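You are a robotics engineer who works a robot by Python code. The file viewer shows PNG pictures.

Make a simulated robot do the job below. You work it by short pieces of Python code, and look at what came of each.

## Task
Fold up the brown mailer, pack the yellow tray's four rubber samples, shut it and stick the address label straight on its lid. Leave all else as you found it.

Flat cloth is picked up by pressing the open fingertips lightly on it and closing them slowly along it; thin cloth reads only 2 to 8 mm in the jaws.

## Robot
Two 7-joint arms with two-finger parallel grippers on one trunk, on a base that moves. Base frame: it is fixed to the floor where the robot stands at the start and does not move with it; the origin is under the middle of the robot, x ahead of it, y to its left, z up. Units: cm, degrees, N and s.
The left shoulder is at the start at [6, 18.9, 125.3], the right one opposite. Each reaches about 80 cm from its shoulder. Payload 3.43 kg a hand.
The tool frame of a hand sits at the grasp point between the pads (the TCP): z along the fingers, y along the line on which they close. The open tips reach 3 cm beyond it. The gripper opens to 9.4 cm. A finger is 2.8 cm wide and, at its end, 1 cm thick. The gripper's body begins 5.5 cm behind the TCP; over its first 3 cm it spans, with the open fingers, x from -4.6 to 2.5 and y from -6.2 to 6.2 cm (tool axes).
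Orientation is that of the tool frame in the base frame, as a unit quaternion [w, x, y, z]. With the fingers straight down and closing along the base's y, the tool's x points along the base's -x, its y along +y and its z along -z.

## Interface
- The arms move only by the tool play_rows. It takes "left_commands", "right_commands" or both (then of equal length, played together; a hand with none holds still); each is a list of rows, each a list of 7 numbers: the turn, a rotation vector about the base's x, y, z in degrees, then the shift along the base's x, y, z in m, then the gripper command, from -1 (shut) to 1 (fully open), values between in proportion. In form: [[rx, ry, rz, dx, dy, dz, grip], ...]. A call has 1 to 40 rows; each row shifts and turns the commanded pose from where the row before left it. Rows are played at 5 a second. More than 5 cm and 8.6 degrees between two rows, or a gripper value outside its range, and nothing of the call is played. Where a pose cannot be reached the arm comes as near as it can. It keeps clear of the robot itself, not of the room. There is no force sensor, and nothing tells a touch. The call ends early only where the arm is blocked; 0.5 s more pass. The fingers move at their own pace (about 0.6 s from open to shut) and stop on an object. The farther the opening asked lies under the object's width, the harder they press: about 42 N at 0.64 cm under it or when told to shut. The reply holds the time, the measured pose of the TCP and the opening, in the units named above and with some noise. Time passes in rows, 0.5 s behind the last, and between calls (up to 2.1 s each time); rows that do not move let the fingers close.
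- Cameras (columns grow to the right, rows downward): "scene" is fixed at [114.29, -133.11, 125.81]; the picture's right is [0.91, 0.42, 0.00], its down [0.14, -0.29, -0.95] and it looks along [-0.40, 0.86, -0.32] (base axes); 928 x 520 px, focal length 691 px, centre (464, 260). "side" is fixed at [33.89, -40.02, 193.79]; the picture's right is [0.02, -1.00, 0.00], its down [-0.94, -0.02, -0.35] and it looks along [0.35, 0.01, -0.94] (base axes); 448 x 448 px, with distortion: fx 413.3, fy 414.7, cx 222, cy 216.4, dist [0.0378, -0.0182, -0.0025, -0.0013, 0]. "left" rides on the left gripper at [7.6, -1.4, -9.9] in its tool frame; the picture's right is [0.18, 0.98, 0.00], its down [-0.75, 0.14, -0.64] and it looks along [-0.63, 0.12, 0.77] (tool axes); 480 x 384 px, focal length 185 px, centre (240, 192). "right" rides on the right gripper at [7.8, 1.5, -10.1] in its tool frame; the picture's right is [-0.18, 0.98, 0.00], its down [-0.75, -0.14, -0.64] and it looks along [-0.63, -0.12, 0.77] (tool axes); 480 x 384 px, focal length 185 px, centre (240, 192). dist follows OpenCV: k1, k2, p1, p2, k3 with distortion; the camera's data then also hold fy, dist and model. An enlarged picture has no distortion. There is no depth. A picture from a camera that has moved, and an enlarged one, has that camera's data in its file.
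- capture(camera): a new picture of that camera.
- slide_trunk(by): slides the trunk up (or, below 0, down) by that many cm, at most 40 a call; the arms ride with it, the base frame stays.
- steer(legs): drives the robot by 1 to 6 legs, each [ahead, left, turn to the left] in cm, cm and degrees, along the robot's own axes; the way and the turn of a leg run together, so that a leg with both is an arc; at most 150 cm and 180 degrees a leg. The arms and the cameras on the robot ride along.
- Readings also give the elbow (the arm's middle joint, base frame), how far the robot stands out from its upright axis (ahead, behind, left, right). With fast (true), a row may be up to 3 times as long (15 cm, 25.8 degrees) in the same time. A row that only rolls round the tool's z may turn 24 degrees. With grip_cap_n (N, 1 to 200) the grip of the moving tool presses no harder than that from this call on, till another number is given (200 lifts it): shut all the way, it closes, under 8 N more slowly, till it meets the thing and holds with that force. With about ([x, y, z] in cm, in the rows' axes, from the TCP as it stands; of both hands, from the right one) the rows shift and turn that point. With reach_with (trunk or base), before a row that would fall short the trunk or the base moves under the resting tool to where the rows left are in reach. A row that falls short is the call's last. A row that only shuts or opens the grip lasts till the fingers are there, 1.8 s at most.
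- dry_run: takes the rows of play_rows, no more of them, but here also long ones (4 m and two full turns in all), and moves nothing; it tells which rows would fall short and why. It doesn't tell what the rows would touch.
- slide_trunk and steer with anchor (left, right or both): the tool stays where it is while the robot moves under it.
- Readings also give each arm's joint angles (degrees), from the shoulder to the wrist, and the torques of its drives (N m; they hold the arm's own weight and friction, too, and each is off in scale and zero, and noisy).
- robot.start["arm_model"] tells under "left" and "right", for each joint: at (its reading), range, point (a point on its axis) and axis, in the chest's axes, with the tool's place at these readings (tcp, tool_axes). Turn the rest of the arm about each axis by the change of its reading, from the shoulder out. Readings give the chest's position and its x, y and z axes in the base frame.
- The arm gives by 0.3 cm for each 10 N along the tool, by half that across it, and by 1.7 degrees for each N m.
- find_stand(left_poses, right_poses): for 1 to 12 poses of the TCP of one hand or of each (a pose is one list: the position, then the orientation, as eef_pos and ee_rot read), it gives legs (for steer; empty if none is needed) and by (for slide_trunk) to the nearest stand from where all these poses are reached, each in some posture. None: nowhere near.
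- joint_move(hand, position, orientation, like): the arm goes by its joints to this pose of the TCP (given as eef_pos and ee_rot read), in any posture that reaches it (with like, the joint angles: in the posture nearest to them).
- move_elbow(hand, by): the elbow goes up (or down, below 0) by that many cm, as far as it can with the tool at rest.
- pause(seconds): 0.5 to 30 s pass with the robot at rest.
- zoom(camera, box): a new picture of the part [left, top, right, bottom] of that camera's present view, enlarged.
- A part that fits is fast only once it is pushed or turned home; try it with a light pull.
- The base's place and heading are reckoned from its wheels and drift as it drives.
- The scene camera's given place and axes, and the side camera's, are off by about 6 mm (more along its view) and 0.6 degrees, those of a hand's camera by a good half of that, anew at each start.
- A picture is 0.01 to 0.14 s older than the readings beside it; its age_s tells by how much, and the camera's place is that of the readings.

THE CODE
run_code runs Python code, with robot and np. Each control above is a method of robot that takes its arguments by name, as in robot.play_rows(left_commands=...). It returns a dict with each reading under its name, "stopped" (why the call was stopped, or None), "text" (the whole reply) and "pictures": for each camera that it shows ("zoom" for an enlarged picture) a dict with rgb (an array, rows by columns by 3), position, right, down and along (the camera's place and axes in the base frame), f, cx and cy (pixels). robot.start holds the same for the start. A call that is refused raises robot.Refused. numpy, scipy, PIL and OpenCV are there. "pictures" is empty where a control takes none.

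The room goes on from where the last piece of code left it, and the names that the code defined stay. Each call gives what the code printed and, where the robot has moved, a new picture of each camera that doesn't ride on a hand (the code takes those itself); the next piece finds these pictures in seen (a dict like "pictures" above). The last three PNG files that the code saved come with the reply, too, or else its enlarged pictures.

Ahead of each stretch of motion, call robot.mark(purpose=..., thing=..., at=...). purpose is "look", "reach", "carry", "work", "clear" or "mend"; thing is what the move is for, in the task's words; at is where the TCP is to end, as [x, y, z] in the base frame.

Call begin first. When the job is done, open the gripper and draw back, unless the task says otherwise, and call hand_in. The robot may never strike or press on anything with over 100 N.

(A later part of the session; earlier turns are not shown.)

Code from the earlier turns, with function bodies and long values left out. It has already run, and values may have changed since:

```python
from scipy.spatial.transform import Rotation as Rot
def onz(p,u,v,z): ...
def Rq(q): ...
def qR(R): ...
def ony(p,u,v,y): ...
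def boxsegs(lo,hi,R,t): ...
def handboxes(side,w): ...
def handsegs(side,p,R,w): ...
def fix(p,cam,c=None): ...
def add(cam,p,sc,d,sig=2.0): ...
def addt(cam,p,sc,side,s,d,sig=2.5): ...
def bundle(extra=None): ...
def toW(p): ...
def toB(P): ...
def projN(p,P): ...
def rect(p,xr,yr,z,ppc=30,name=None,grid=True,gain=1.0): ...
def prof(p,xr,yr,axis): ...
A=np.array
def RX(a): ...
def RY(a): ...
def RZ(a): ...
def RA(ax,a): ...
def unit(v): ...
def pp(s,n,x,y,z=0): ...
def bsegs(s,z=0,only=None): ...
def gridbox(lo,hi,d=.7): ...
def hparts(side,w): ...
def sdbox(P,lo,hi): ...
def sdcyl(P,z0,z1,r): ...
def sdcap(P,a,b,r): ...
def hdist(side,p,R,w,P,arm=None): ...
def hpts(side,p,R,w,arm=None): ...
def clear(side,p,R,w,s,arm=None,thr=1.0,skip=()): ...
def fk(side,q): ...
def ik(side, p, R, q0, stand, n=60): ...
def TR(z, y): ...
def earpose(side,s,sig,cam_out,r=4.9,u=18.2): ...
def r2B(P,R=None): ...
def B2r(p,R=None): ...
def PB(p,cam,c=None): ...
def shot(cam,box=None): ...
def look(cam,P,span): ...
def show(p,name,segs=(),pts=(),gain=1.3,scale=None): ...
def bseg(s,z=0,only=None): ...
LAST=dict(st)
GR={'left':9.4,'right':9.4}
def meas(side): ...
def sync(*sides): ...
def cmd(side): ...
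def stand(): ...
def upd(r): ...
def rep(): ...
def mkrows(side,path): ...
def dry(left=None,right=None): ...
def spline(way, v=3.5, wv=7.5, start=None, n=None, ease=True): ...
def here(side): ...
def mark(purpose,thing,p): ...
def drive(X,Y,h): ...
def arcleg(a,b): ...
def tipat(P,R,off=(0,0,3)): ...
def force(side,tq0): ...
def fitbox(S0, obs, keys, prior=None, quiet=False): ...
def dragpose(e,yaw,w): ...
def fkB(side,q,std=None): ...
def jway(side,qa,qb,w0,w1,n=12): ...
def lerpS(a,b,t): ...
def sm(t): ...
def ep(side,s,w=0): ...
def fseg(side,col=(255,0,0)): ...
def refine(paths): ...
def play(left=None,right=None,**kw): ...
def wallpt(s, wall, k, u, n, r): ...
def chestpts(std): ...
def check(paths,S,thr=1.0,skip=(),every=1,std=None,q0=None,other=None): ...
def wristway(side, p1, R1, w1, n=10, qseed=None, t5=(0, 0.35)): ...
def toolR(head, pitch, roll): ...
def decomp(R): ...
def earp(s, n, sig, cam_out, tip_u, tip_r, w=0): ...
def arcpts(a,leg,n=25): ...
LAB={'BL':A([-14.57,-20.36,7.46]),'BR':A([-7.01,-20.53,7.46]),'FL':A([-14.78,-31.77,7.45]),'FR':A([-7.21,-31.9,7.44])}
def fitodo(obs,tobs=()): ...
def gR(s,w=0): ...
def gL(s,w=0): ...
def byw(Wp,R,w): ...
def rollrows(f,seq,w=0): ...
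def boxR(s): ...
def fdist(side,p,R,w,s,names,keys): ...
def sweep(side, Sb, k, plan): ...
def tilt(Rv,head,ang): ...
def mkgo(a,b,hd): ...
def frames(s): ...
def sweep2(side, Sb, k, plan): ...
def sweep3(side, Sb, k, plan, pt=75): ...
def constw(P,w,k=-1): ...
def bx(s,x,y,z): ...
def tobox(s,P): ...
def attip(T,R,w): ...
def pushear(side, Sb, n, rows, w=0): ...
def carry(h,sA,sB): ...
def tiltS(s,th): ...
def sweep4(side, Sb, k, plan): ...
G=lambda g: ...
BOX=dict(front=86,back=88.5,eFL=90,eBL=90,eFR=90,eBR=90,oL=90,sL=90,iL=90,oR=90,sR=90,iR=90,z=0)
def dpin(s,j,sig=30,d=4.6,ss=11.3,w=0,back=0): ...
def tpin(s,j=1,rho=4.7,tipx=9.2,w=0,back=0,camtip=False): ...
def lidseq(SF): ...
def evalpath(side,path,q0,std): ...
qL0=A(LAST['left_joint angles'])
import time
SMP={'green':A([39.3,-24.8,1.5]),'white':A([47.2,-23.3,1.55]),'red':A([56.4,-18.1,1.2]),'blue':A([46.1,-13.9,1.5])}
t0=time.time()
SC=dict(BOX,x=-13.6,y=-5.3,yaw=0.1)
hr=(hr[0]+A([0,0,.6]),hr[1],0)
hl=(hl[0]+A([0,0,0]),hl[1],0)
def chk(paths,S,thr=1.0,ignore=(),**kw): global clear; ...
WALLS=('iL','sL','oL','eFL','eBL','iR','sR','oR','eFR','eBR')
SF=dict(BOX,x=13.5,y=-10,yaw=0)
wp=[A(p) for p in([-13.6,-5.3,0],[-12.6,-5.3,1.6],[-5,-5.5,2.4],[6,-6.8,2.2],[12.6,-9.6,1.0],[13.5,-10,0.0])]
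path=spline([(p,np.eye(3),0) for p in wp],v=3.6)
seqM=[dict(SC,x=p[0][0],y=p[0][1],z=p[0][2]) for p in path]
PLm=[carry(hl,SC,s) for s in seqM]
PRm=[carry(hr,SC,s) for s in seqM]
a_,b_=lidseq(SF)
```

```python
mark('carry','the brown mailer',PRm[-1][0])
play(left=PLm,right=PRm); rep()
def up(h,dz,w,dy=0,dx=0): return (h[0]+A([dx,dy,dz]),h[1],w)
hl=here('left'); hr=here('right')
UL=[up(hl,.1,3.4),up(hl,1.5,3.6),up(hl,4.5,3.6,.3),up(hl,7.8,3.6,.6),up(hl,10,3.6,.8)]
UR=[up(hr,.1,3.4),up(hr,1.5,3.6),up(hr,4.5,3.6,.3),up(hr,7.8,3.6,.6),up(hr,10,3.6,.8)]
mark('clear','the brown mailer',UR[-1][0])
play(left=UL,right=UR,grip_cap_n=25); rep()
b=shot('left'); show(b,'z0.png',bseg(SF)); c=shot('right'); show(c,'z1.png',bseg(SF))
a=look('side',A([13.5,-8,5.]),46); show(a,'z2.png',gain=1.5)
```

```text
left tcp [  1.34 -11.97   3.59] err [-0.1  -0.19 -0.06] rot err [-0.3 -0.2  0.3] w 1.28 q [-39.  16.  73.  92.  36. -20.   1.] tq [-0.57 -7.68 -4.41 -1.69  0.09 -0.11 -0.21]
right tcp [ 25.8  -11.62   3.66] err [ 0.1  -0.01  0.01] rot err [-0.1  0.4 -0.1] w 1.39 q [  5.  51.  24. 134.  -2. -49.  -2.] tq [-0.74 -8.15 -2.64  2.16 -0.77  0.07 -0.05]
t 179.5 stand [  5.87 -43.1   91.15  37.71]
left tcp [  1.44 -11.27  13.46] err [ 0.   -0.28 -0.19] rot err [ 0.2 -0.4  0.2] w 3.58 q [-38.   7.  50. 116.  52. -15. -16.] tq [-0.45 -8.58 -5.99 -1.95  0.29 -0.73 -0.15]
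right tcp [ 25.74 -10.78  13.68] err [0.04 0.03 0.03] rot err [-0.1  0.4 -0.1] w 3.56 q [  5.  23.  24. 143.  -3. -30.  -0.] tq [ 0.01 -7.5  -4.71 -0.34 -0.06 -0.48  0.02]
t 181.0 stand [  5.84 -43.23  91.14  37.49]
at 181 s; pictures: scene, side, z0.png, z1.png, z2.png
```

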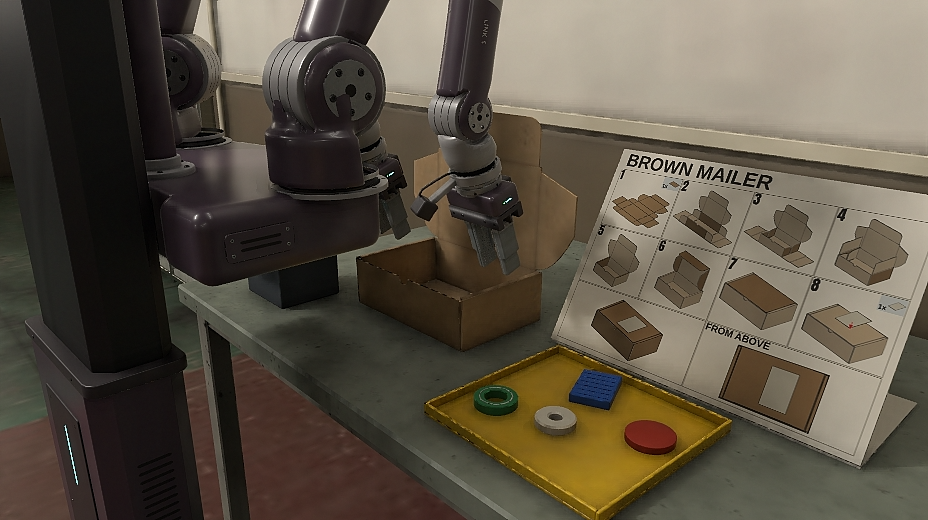

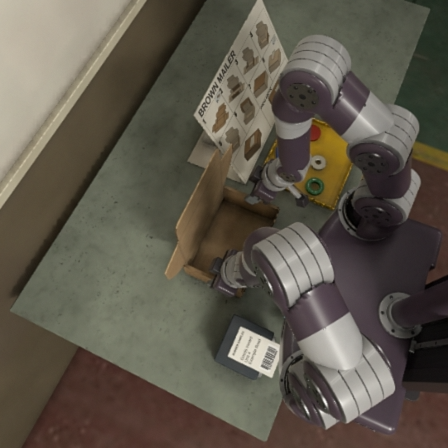

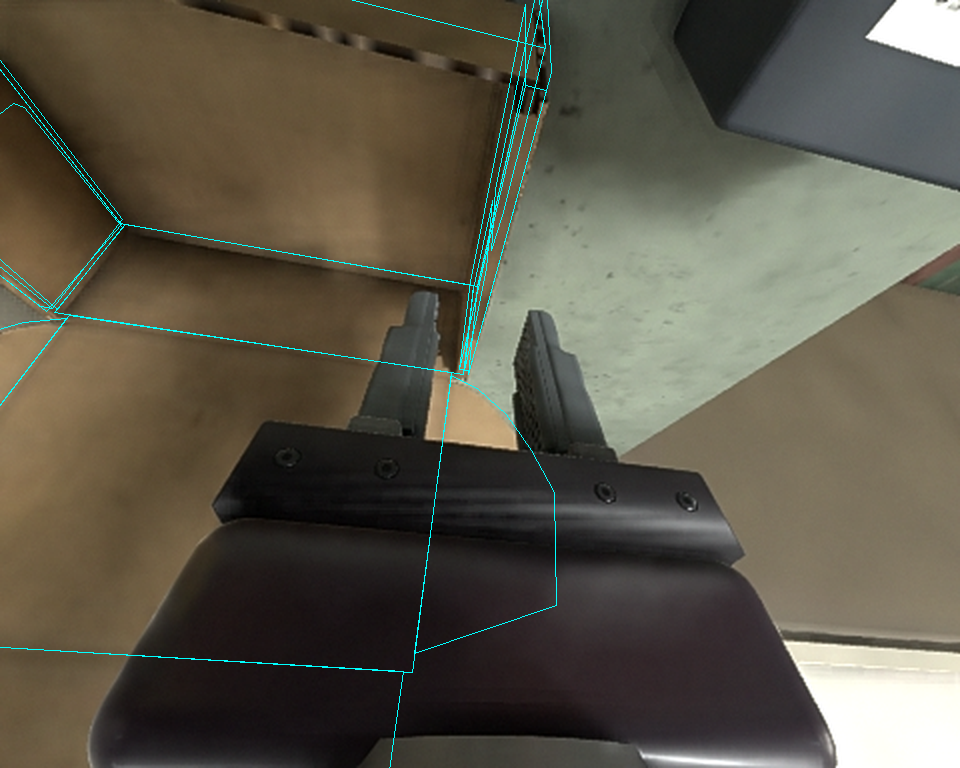

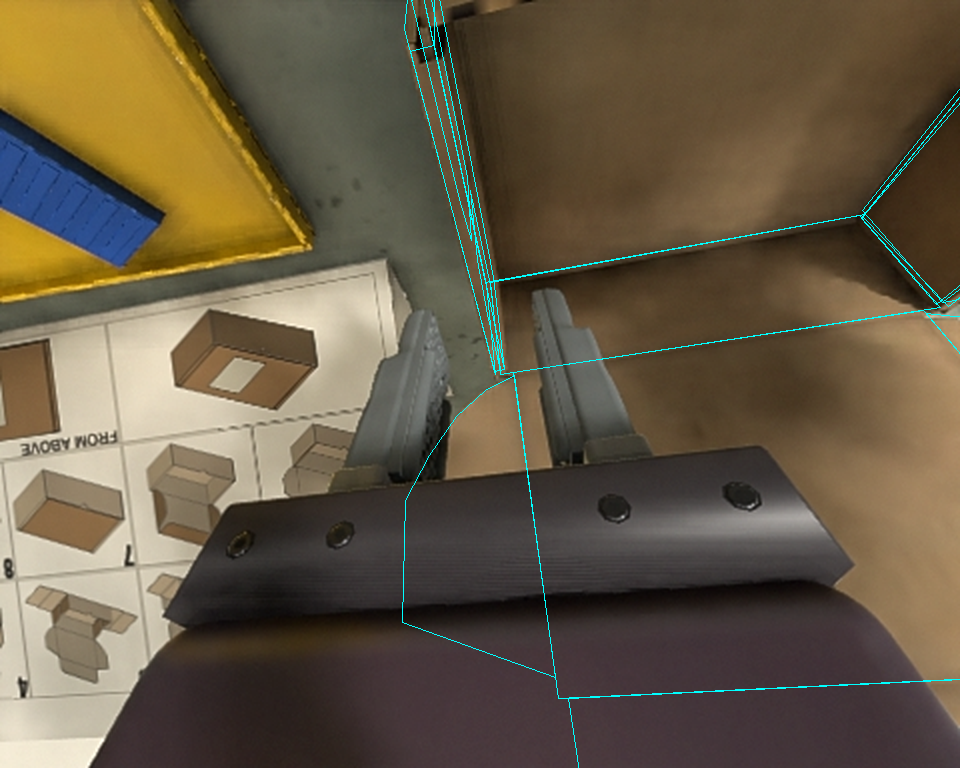

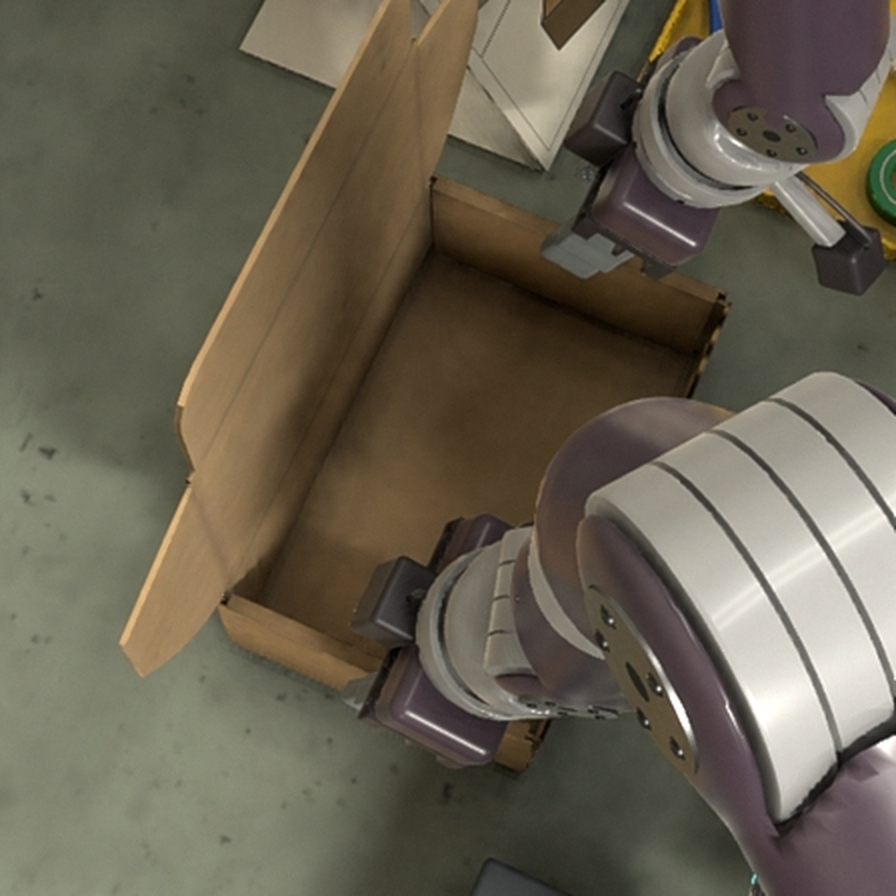

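```python
st=stand(); leg=arcleg(st[:3],(13.5,-60,90)); print(leg)
mark('reach','green rubber sample',A([33.4,-27.6,13.7]))
upd(robot.steer(legs=[leg])); sync('left','right'); rep(); print(GR)
b=shot('left'); c=shot('right'); 
show(b,'z0.png',bseg(SF,only=['base','front','back']),pts=LAB if not isinstance(LAB,dict) else list(LAB.values())); show(c,'z1.png',bseg(SF,only=['base','front','back']),pts=list(SMP.values()))
a=look('side',A([30,-18,3.]),70); show(a,'z2.png',bseg(SF,only=['base','front','back','lid','tuck']),pts=list(SMP.values()))
```

```text
[-16.84795896717129, -7.490733358297781, -1.1434547230384595]
left tcp [  9.65 -28.17  13.44] err [0. 0. 0.] rot err [0. 0. 0.] w 3.58 q [-38.   7.  49. 116.  52. -15. -16.] tq [-0.78 -8.83 -6.41 -1.59  0.17 -0.54 -0.15]
right tcp [ 34.03 -28.31  13.74] err [0. 0. 0.] rot err [0. 0. 0.] w 3.56 q [  5.  23.  24. 143.  -3. -30.  -0.] tq [-0.26 -8.01 -4.99 -0.09 -0.02 -0.42  0.02]
t 183.2 stand [ 13.59 -60.18  90.04  37.49]
{'left': 3.6, 'right': 3.6}
at 183 s; pictures: scene, side, z0.png, z1.png, z2.png
```

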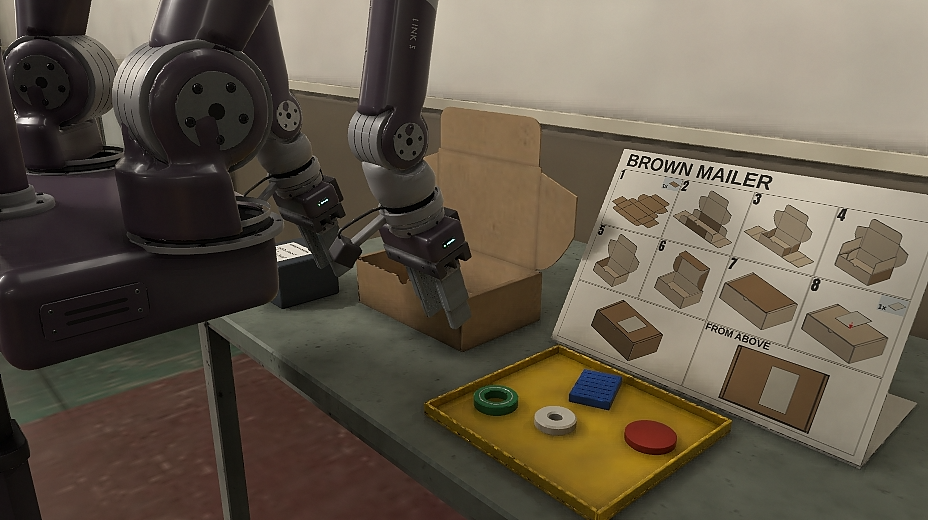

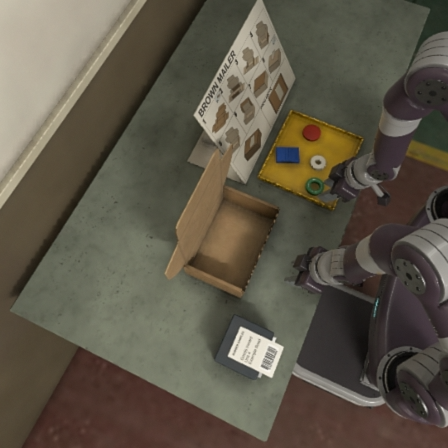

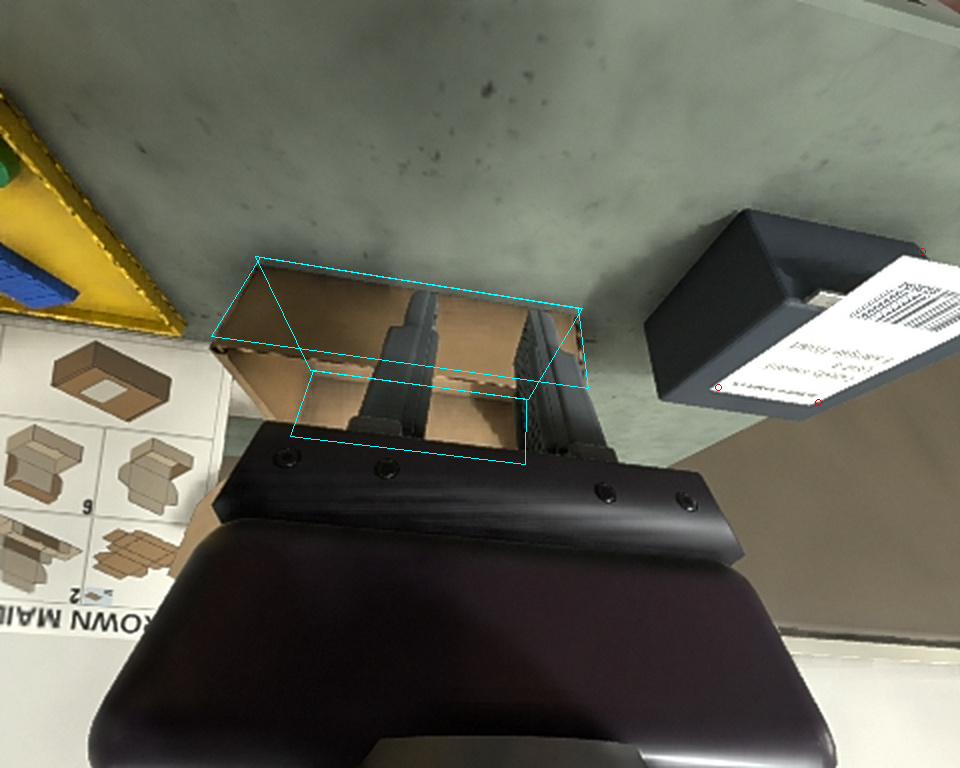

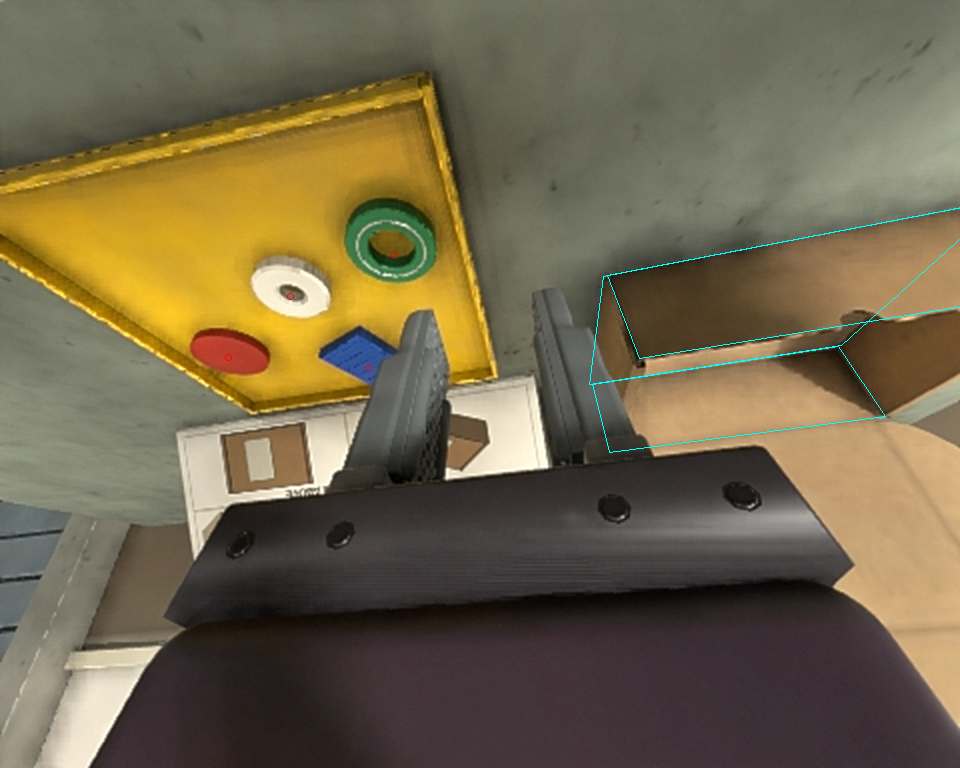

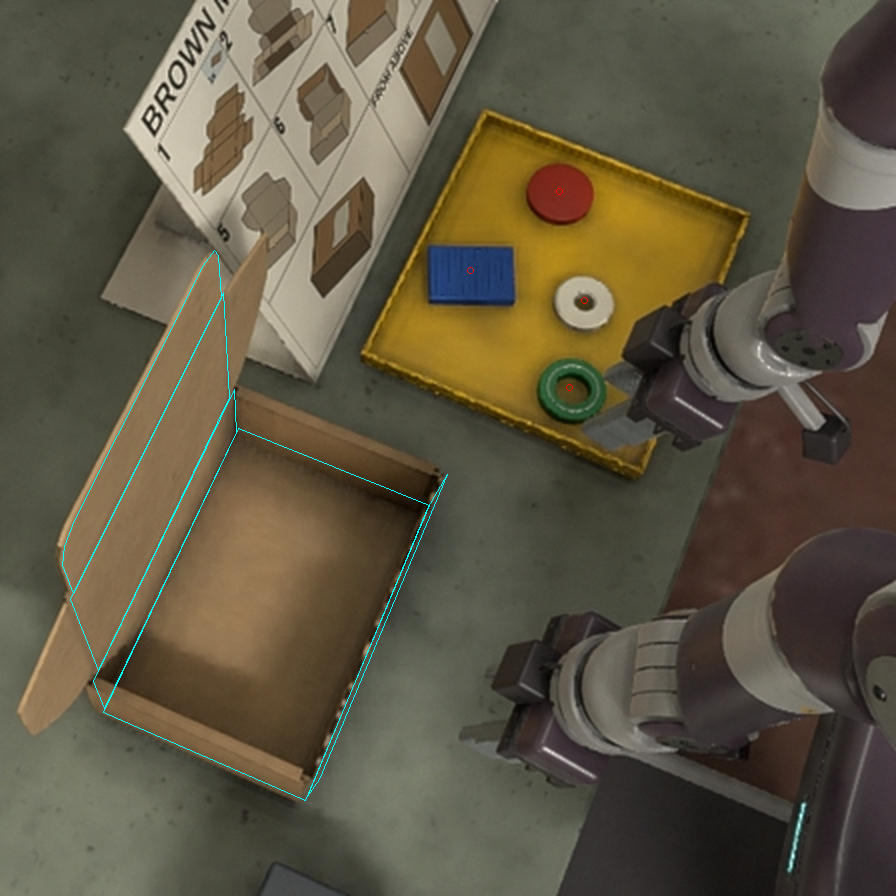

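```python
a=look('side',A([48,-20,1.]),30); show(a,'z0.png')
d=look('scene',A([48,-19,1.]),30); show(d,'z1.png')
c1=shot('right',[80,85,240,213]); show(c1,'z2.png')
```

```text
at 183 s; pictures: z0.png, z1.png, z2.png
```

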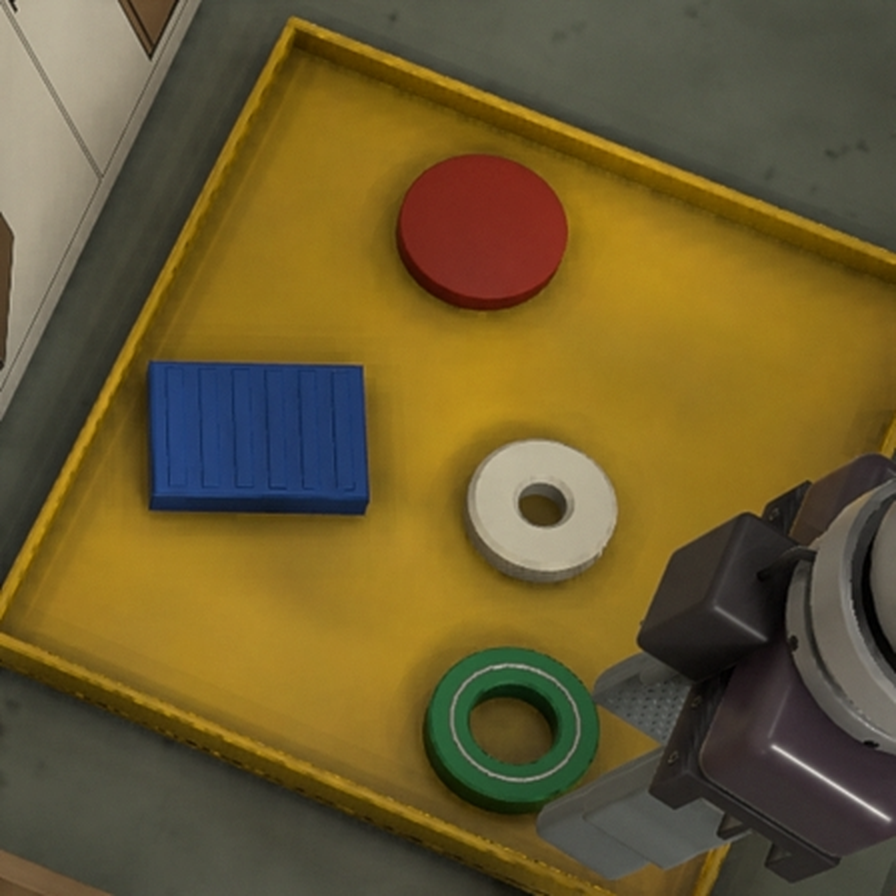

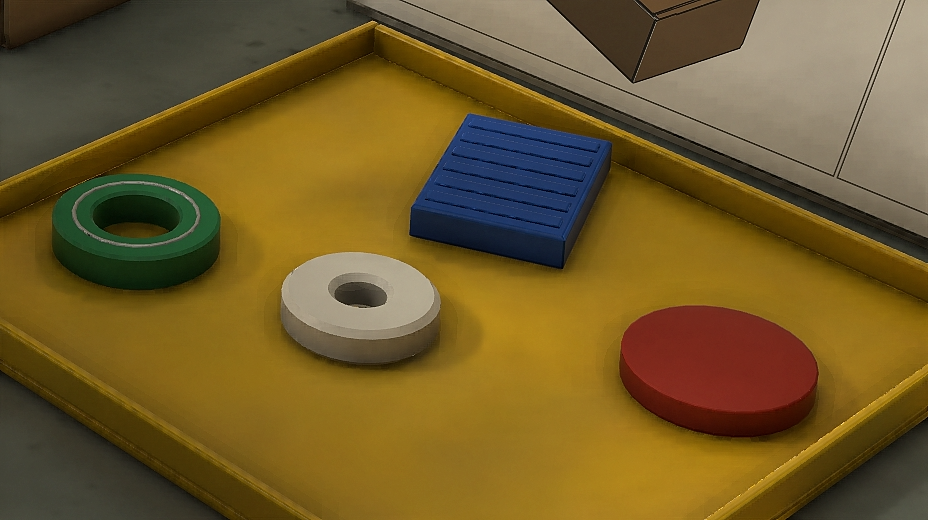

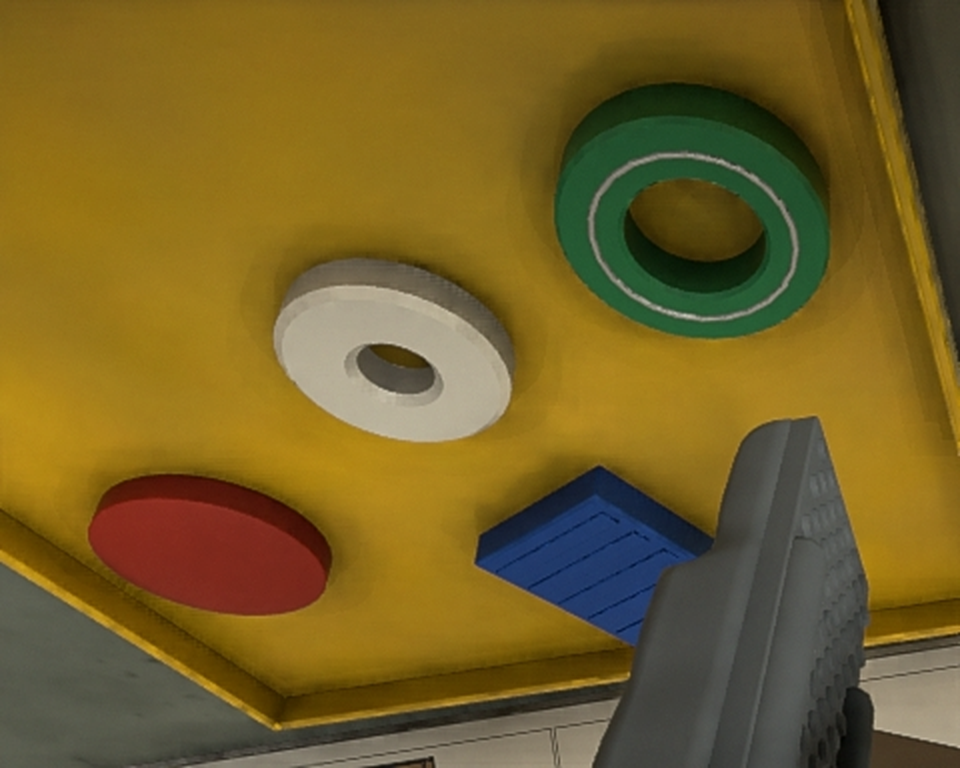

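```python
pts={'green':((513,721),(136,213),(694,236)),'white':((543,504),(360,290),(393,371)),'red':((483,226),(719,360),(210,555)),
 'bFL':((368,499),(411,206),(594,495)),'bFR':((363,366),(565,238),(476,562)),'bBR':((149,362),(612,141),None),'bBL':((150,494),(468,114),None),'bFRbot':(None,(562,268),None),'bFLbot':((366,515),(410,236),(600,467))}
def T2(o): 
    Am=np.zeros((3,3)); bb=np.zeros(3)
    for p,uv in o:
        v=onz(p,uv[0],uv[1],0)-p['position']; v/=np.linalg.norm(v); M=np.eye(3)-np.outer(v,v); Am+=M; bb+=M@p['position']
    return np.linalg.solve(Am,bb)
TR3={}
for k,(u1,u2,u3) in pts.items():
    if u1 is None: continue
    P=T2([(a,A(u1)/2),(d,u2)]); TR3[k]=P
    print(k,P.round(2),'right cam at that z:',None if u3 is None else onz(c1,u3[0]/2,u3[1]/2,P[2]).round(2))
```

```text
green [ 39.43 -24.95   1.5 ] right cam at that z: [ 39.29 -25.25   1.5 ]
white [ 47.19 -23.28   1.45] right cam at that z: [ 47.07 -23.47   1.45]
red [ 56.46 -18.11   1.12] right cam at that z: [ 56.12 -18.39   1.12]
bFL [ 45.08 -18.1    1.44] right cam at that z: [ 44.95 -18.28   1.44]
bFR [ 49.66 -16.25   1.48] right cam at that z: [ 49.34 -16.51   1.48]
bBR [47.   -9.8   1.47] right cam at that z: None
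bBL [ 42.44 -11.62   1.41] right cam at that z: None
bFLbot [ 45.14 -18.18   0.4 ] right cam at that z: [ 44.96 -18.14   0.4 ]
at 183 s; pictures: none, as the robot has not moved
```

```python
SF=dict(SF,front=89)
def dustseq(SF,lid_end=43.5,early=22,n1=12,n2=4):
    out=[]
    for f in np.linspace(0,97,n1+1)[1:]: out.append(dict(SF,dL=f,dR=f,lid=early*np.clip((f-45)/52,0,1)**1.5))
    for l in np.linspace(early,lid_end,n2+1)[1:]: out.append(dict(SF,dL=97,dR=97,lid=l))
    return out
def mid(a,b,t,dp=(0,0,0),w=None):
    return (a[0]+(b[0]-a[0])*t+A(dp,float),Rot.from_rotvec(Rot.from_matrix(b[1]@a[1].T).as_rotvec()*t).as_matrix()@a[1],a[2]+(b[2]-a[2])*t if w is None else w)
hl=here('left'); preL=dpin(SF,-1,35,w=3.2,back=4.5)
TL=spline([hl,mid(hl,preL,.5,(-5,-2,2.5)),preL],v=4,wv=8); print(len(TL))
DS=dustseq(SF)
PLd=[dpin(SF,-1,35,w=3.2)]+[dpin(s,-1,35) for s in DS]
q=chk({'left':TL+PLd},[SF]*(len(TL)+1)+DS,1.5,('dL',))
r=dry(left=TL+PLd)
hr=here('right'); preR=dpin(SF,1,35,w=3.2,back=4.5); TR_=spline([hr,mid(hr,preR,.5,(3,-2,2.5)),preR],v=4,wv=8)
r=dry(right=TR_+[dpin(SF,1,35,w=3.2)]+[dpin(s,1,35) for s in DS])
print([k for k in r.keys()])
```

```text
13
0 [('left', {'CHEST:cam': 2.4})]
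n 30 end q {'left': [-27.0, 31.0, 65.0, 96.0, 31.0, -87.0, 11.0]}
dry: every row is in reach
dry: every row is in reach
['stopped', 'text', 'every row is in reach', 'pictures']
at 183 s; pictures: scene, side
```

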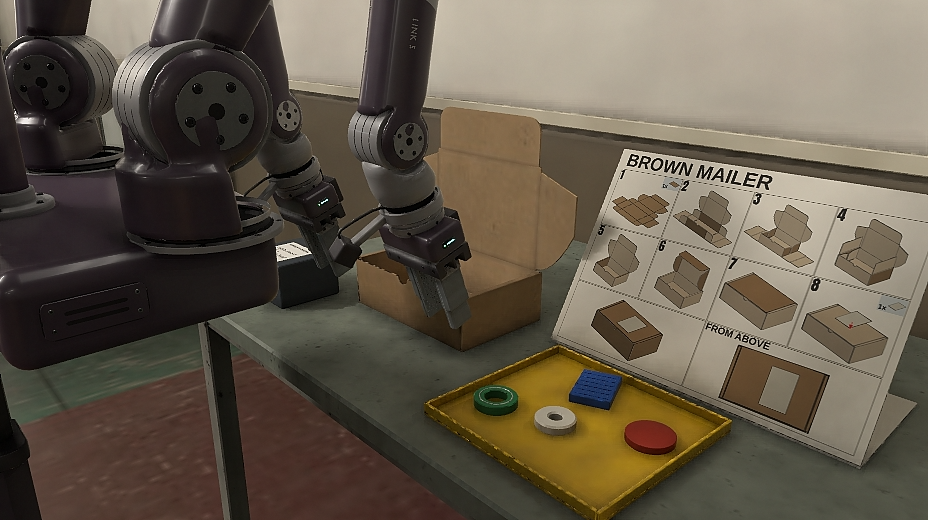

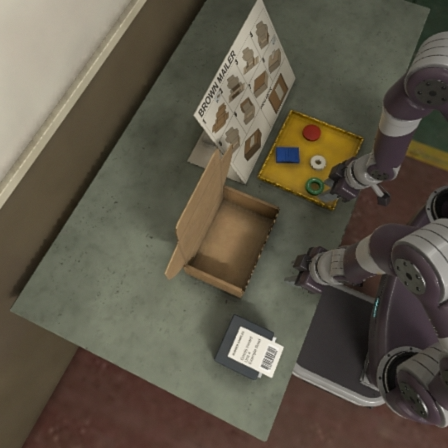

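```python
def Gs(xy,head,zt,w,pt=88): return attip([xy[0],xy[1],zt],toolR(head,pt,0),w)
gxy=(39.33,-25.1)
way=[here('right'),Gs((38.6,-25.4),135,7,6.7,84),Gs(gxy,150,3,6.7),Gs(gxy,150,.52,6.7)]
PG=spline(way,v=3,wv=8); print(len(PG))
n=max(len(PG),len(TL)); PG=spline(way,v=3,wv=8,n=n); TL=spline([hl,mid(hl,preL,.5,(-5,-2,2.5)),preL],v=4,wv=8,n=n)
q=chk({'right':PG,'left':TL},SF,1.5,('table',))
mark('reach','green rubber sample',PG[-1][0])
play(left=TL,right=PG); sync('left'); rep()
c=shot('right',[160,80,330,216]); show(c,'z0.png')
d=look('scene',A([40,-25,1.]),20); show(d,'z1.png')
b=shot('left'); show(b,'z2.png',bseg(SF))
```

```text
10
0 [('left', {'CHEST:cam': 2.4})]
n 13 end q {'right': [15.0, 39.0, 35.0, 106.0, -85.0, -2.0, 10.0], 'left': [14.0, 63.0, -6.0, 59.0, -146.0, -78.0, 65.0]}
left tcp [-6.56 -1.29 25.65] err [0. 0. 0.] rot err [0. 0. 0.] w 3.17 q [  14.   66.  -16.   66. -145.  -77.   64.] tq [ -0.81 -18.48  -9.06  -5.31   0.64  -0.55  -0.06]
right tcp [ 39.41 -25.17   3.5 ] err [-0.01 -0.02 -0.02] rot err [-0.1 -0.1 -0. ] w 6.67 q [ 15.  39.  34. 107. -60.  -2. -14.] tq [  0.07 -11.52  -5.92  -0.41  -0.05  -0.1   -0.01]
t 187.4 stand [ 13.5  -60.16  90.04  37.68]
at 187 s; pictures: scene, side, z0.png, z1.png, z2.png
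```

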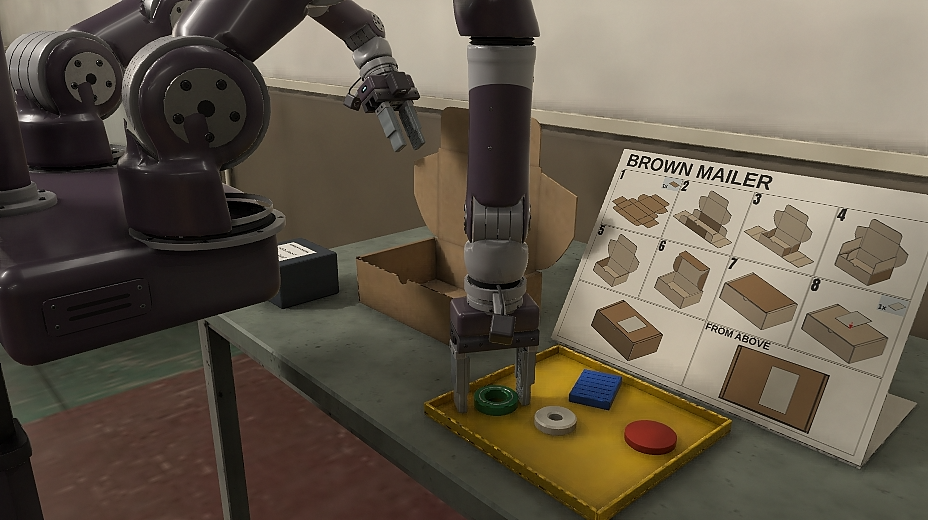

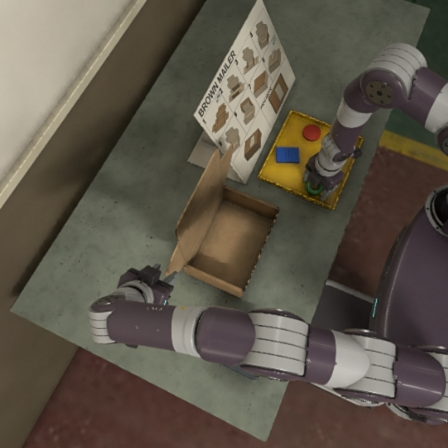

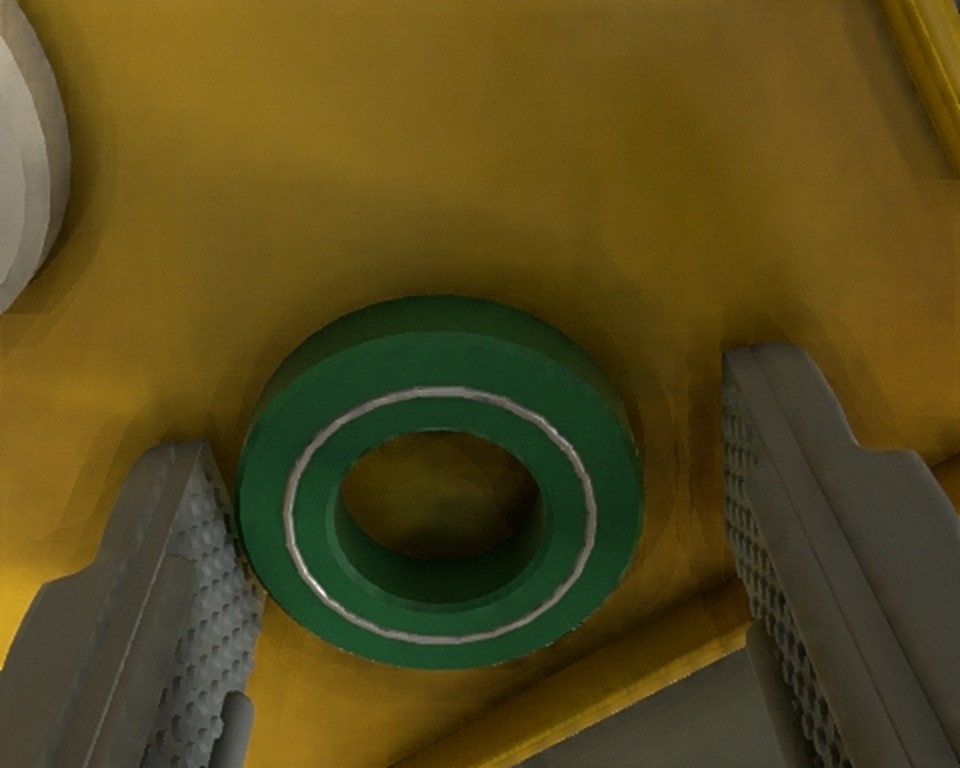

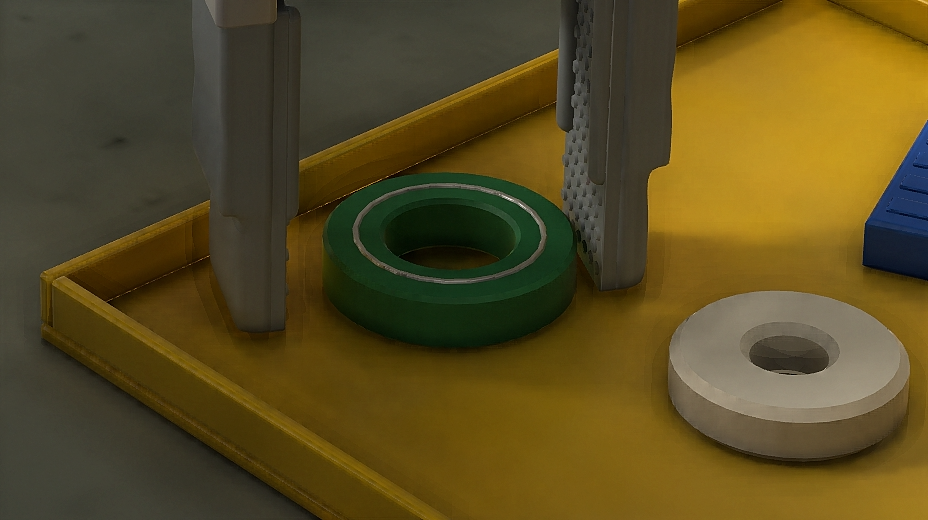

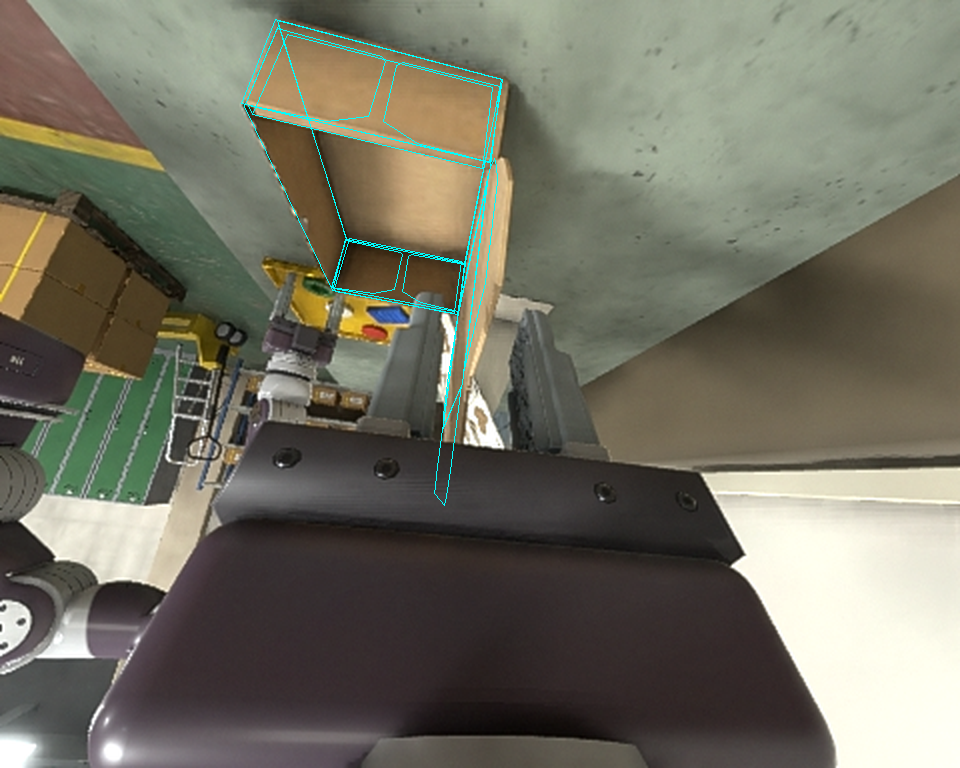

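```python
def BXY(x,y): return bx(SF,x,y,0)[:2]
def carrypath(a,ha,b,hb,zt,w=0,ycross=-13.5,pt=88,zb=None):
    a=A(a,float); b=A(b,float); H=lambda t: ha+(hb-ha)*t
    c1=A([max(30.5,a[0]-.45*(a[0]-27)),min(a[1]+.4*(ycross-a[1]),ycross)]); c2=A([24.5,min(ycross,b[1])])
    way=[Gs(a,ha,zt,w,pt),Gs(a+(c1-a)*.08,H(.02),zt+3.2,w,pt),Gs(c1,H(.35),10.2,w,pt-6),Gs(c2,H(.65),10.8,w,pt-6)]
    if b[0]<15: way.append(Gs(b+(c2-b)*.3,H(.92),8.5,w,pt-3))
    way+=[Gs(b,hb,4.0,w,pt),Gs(b,hb,zt+.08 if zb is None else zb,w,pt)]
    return way
g2=(gxy[0]+.17,gxy[1]+.28)
mark('reach','green rubber sample',Gs(g2,150,.52,0)[0])
play(right=[Gs(g2,150,.52,4.0),Gs(g2,150,.52,0)],grip_cap_n=15); rep()
wayG=carrypath(g2,150,BXY(-6.4,1.2),140,.52); PGc=spline(wayG,v=4,wv=8)
q=chk({'right':PGc},SF,1.2,('table','base'),other=here('left'))
```

```text
left tcp [-6.56 -1.28 25.63] err [ 0.01  0.01 -0.02] rot err [0. 0. 0.] w 3.17 q [  14.   66.  -16.   66. -145.  -77.   65.] tq [ -0.52 -17.66  -9.41  -5.36   0.7   -0.5   -0.21]
right tcp [ 39.61 -24.91   3.55] err [ 0.01 -0.04  0.03] rot err [0.  0.  0.1] w 5.33 q [ 15.  41.  32. 108. -61.  -2. -14.] tq [  0.42 -10.22  -6.02   0.03  -0.12  -0.05   0.02]
t 189.1 stand [ 13.5  -60.15  90.04  37.68]
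7 [('right', {}, ('IK', 0.3, [-12.0, 54.0, -12.0, 113.0, -163.0, -20.0, 124.0]))]
8 [('right', {}, ('IK', 0.8, [-16.0, 57.0, -12.0, 108.0, -164.0, -23.0, 130.0]))]
9 [('right', {}, ('IK', 1.4, [-20.0, 60.0, -12.0, 102.0, -164.0, -25.0, 135.0]))]
10 [('right', {}, ('IK', 2.1, [-23.0, 65.0, -12.0, 94.0, -164.0, -29.0, 140.0]))]
11 [('right', {}, ('IK', 2.9, [-25.0, 70.0, -12.0, 85.0, -164.0, -33.0, 144.0]))]
12 [('right', {}, ('IK', 3.0, [-26.0, 76.0, -12.0, 80.0, -164.0, -32.0, 145.0]))]
13 [('right', {'sL:body': 1.1, 'iL:body': 1.1}, ('IK', 2.9, [-26.0, 79.0, -12.0, 79.0, -164.0, -31.0, 145.0]))]
n 14 end q {'right': [-26.0, 79.0, -12.0, 79.0, -164.0, -31.0, 145.0]}
at 189 s; pictures: scene, side
```

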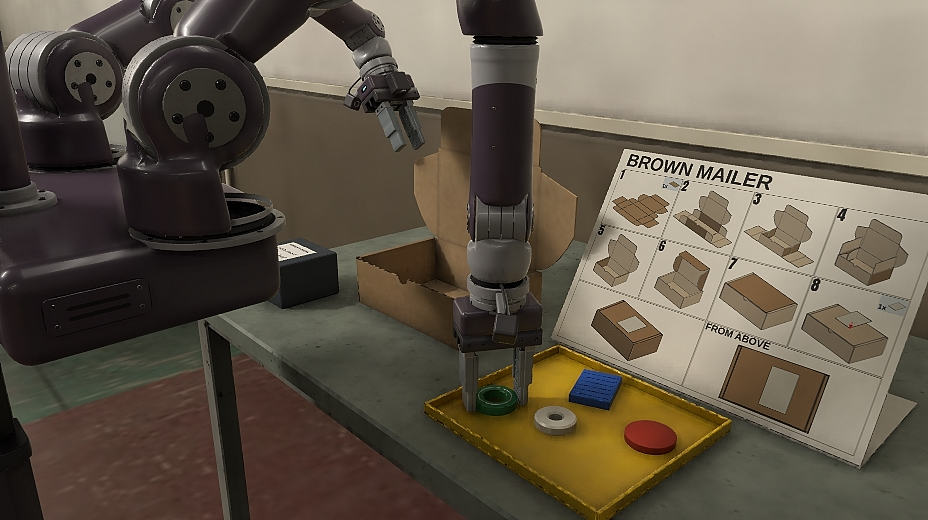

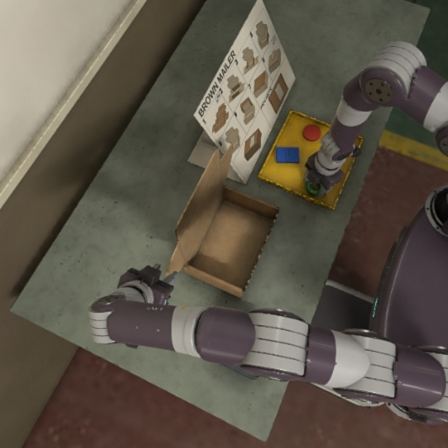

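```python
r=dry(right=PGc)
qR0=A(LAST['right_joint angles']); std=stand()
for nm,b,hb,pt in(('gr',(-6,-3.8),130,88),('gr',(-6,-3.8),130,80),('gr',(-6,1.5),130,76),('wh',(-5,2),110,74),('bl',(1,2.4),100,80),('bl',(1,2.4),100,88),('rd',(6.3,-3.2),90,88)):
    P=Gs(BXY(*b),hb,.7,0,pt); q,e,_=ik('right',P[0],P[1],[-20,50,20,100,-90,-15,60],std,100); print(nm,b,pt,q.round(),round(e,1))
for nm,xy,h,pt in(('wh',(47.27,-23.13),100,80),('wh',(47.27,-23.13),100,88),('bl',(46.1,-13.8),112,80),('bl',(46.1,-13.8),112,88),('rd',(56.5,-17.95),35,80),('rd',(56.5,-17.95),35,88)):
    P=Gs(xy,h,.7,0,pt); q,e,_=ik('right',P[0],P[1],[20,50,20,100,-90,-15,60],std,100); print(nm,pt,q.round(),round(e,1))
```

```text
dry: right hand would fall short: row 9, 10, 11, 12 (row 9: joint 3, 5 at its end (1 is at the shoulder); short by 3.7 cm and 2.0 degrees; another posture of the arm reaches the last pose; with reach_with the robot looks for a place from which the rows are in reach)
gr (-6, -3.8) 88 [ -29.   73.  -12.   94. -164.  -22.  156.] 2.1
gr (-6, -3.8) 80 [ -30.   71.  -12.  101. -158.   -9.  148.] 0.7
gr (-6, 1.5) 76 [ -26.   75.  -12.   91. -159.  -13.  146.] 0.5
wh (-5, 2) 74 [-28.  68.   1.  85. -12.  10.  20.] 0.0
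bl (1, 2.4) 80 [ -19.   73.  -12.   97. -159.  -10.  167.] 2.2
bl (1, 2.4) 88 [ -18.   76.  -12.   87. -164.  -26.  172.] 2.7
rd (6.3, -3.2) 88 [ -15.   69.  -12.  108. -156.  -11.  170.] 2.1
wh 80 [ 30.  34.  45.  95. -75.  -7.  35.] 0.0
wh 88 [  27.   65.  -11.  124. -119.   -1.   83.] 0.1
bl 80 [  23.   67.   -9.  108. -133.  -10.   89.] 0.0
bl 88 [  21.   70.  -12.  105. -164.  -15.  122.] 1.1
rd 80 [ 32.  62.   1. 102. -36.   7.  59.] 0.0
rd 88 [  36.   70.  -12.  107. -154.  -11.  172.] 2.5
at 189 s; pictures: scene, side
```

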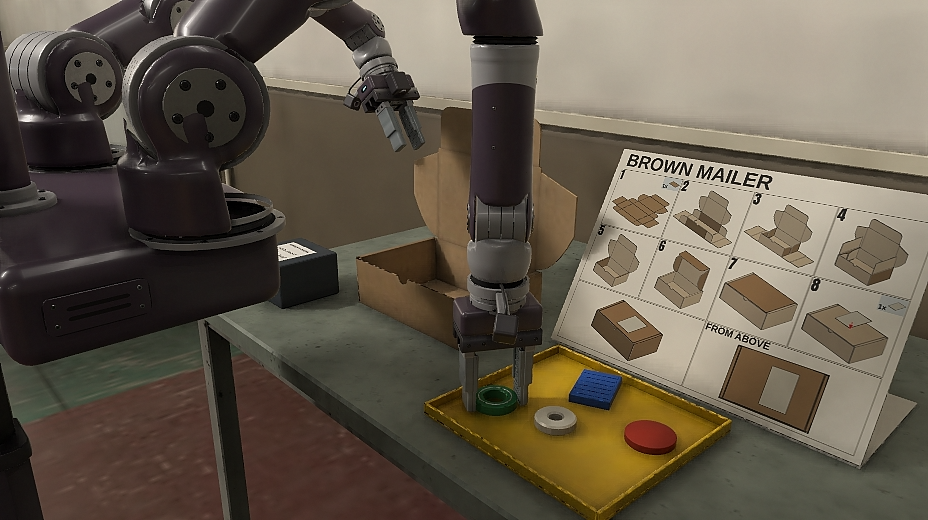

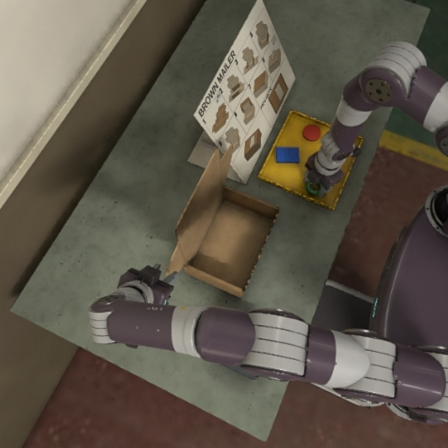

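```python
def Gv(xy,head,zt,w,ln=0): return attip([xy[0],xy[1],zt],RY(ln)@toolR(head,90,0),w)
def carrypath(a,ha,b,hb,zt,w=0,ycross=-13.5,zb=None,ln=0):
    a=A(a,float); b=A(b,float); H=lambda t: ha+(hb-ha)*t
    c1=A([max(30.5,a[0]-.45*(a[0]-27)),min(a[1]+.4*(ycross-a[1]),ycross)]); c2=A([24.5,min(ycross,b[1])])
    way=[Gv(a,ha,zt,w),Gv(a+(c1-a)*.08,H(.02),zt+3.2,w,ln*.6),Gv(c1,H(.35),10.2,w,ln),Gv(c2,H(.65),10.8,w,ln*.5)]
    if b[0]<15: way.append(Gv(b+(c2-b)*.3,H(.92),8.5,w))
    way+=[Gv(b,hb,4.0,w),Gv(b,hb,zt+.08 if zb is None else zb,w)]
    return way
for ln in(0,-4):
    wayG=carrypath(g2,150,BXY(-6.2,1.0),140,.52,zb=.7,ln=ln); wayG[0]=here('right'); PGc=spline(wayG,v=4,wv=8)
    q=chk({'right':PGc},SF,1.2,('table','base'),other=here('left')); r=dry(right=PGc)
```

```text
12 [('right', {'sL:body': 1.1, 'iL:body': 1.1})]
n 13 end q {'right': [-29.0, 78.0, -6.0, 69.0, 0.0, 40.0, -21.0]}
dry: every row is in reach
12 [('right', {'sL:body': 1.1, 'iL:body': 1.1})]
n 13 end q {'right': [-29.0, 78.0, -6.0, 69.0, 0.0, 40.0, -21.0]}
dry: every row is in reach
at 189 s; pictures: scene, side
```

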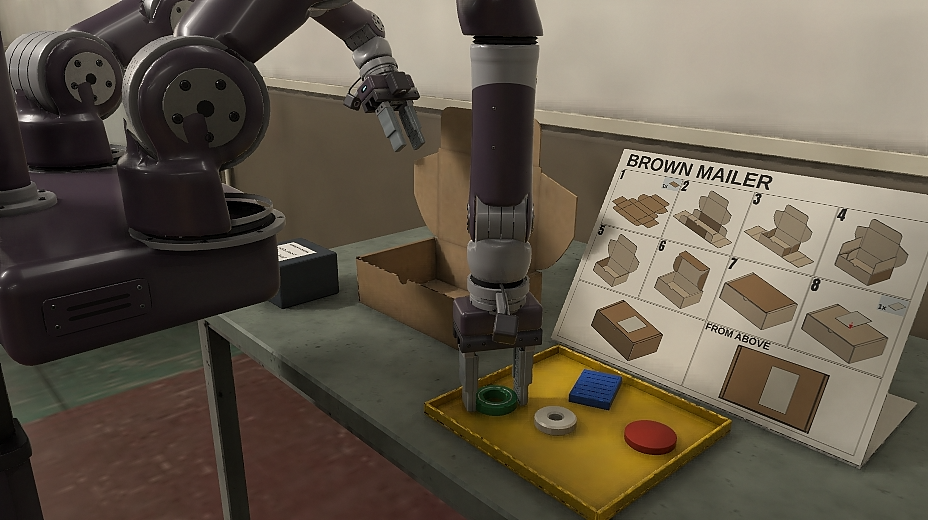

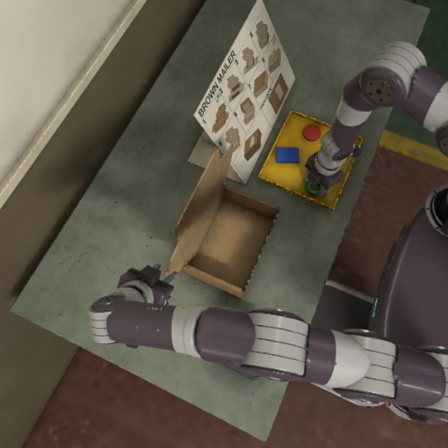

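```python
gB=BXY(-6.2,1.0)
wayG=carrypath(g2,150,gB,140,.52,zb=.62,ln=-3); wayG[0]=here('right'); PGc=spline(wayG,v=4,wv=8)
mark('carry','green rubber sample',PGc[-1][0])
play(right=PGc); rep()
c=shot('right'); show(c,'z0.png')
def backpath(b,hb,w0,a,ha,w1,zt,zb=.62,ycross=-13.5):
    way=carrypath(a,ha,b,hb,zt,zb=zb,ycross=ycross)[::-1]; n=len(way)
    return [(p,R,w0 if i<3 else w1) for i,(p,R,w) in enumerate(way)]
wxy=(47.29,-23.1)
PW=spline(backpath(gB,140,6.4,wxy,100,6.2,.52),v=4.2,wv=8)
q=chk({'right':PW},SF,1.0,('table','base'),other=here('left')); r=dry(right=PW)
```

```text
left tcp [-6.8 -1.4 25.6] err [-0.24 -0.1  -0.05] rot err [-0.  -0.1  0.1] w 3.17 q [  14.   66.  -15.   66. -145.  -77.   64.] tq [ -0.36 -18.29  -9.31  -5.59   0.76  -0.62  -0.06]
right tcp [ 7.15 -8.83  3.4 ] err [-0.15  0.17 -0.22] rot err [ 0.2 -0.1  0. ] w 5.33 q [-29.  82. -15.  73.  -0.  39. -21.] tq [  0.09 -16.61  -8.49  -3.05   0.08  -0.13  -0.04]
t 192.2 stand [ 13.34 -60.02  90.04  37.7 ]
n 14 end q {'right': [26.0, 49.0, 20.0, 104.0, 1.0, 6.0, -37.0]}
dry: every row is in reach
at 192 s; pictures: scene, side, z0.png
```

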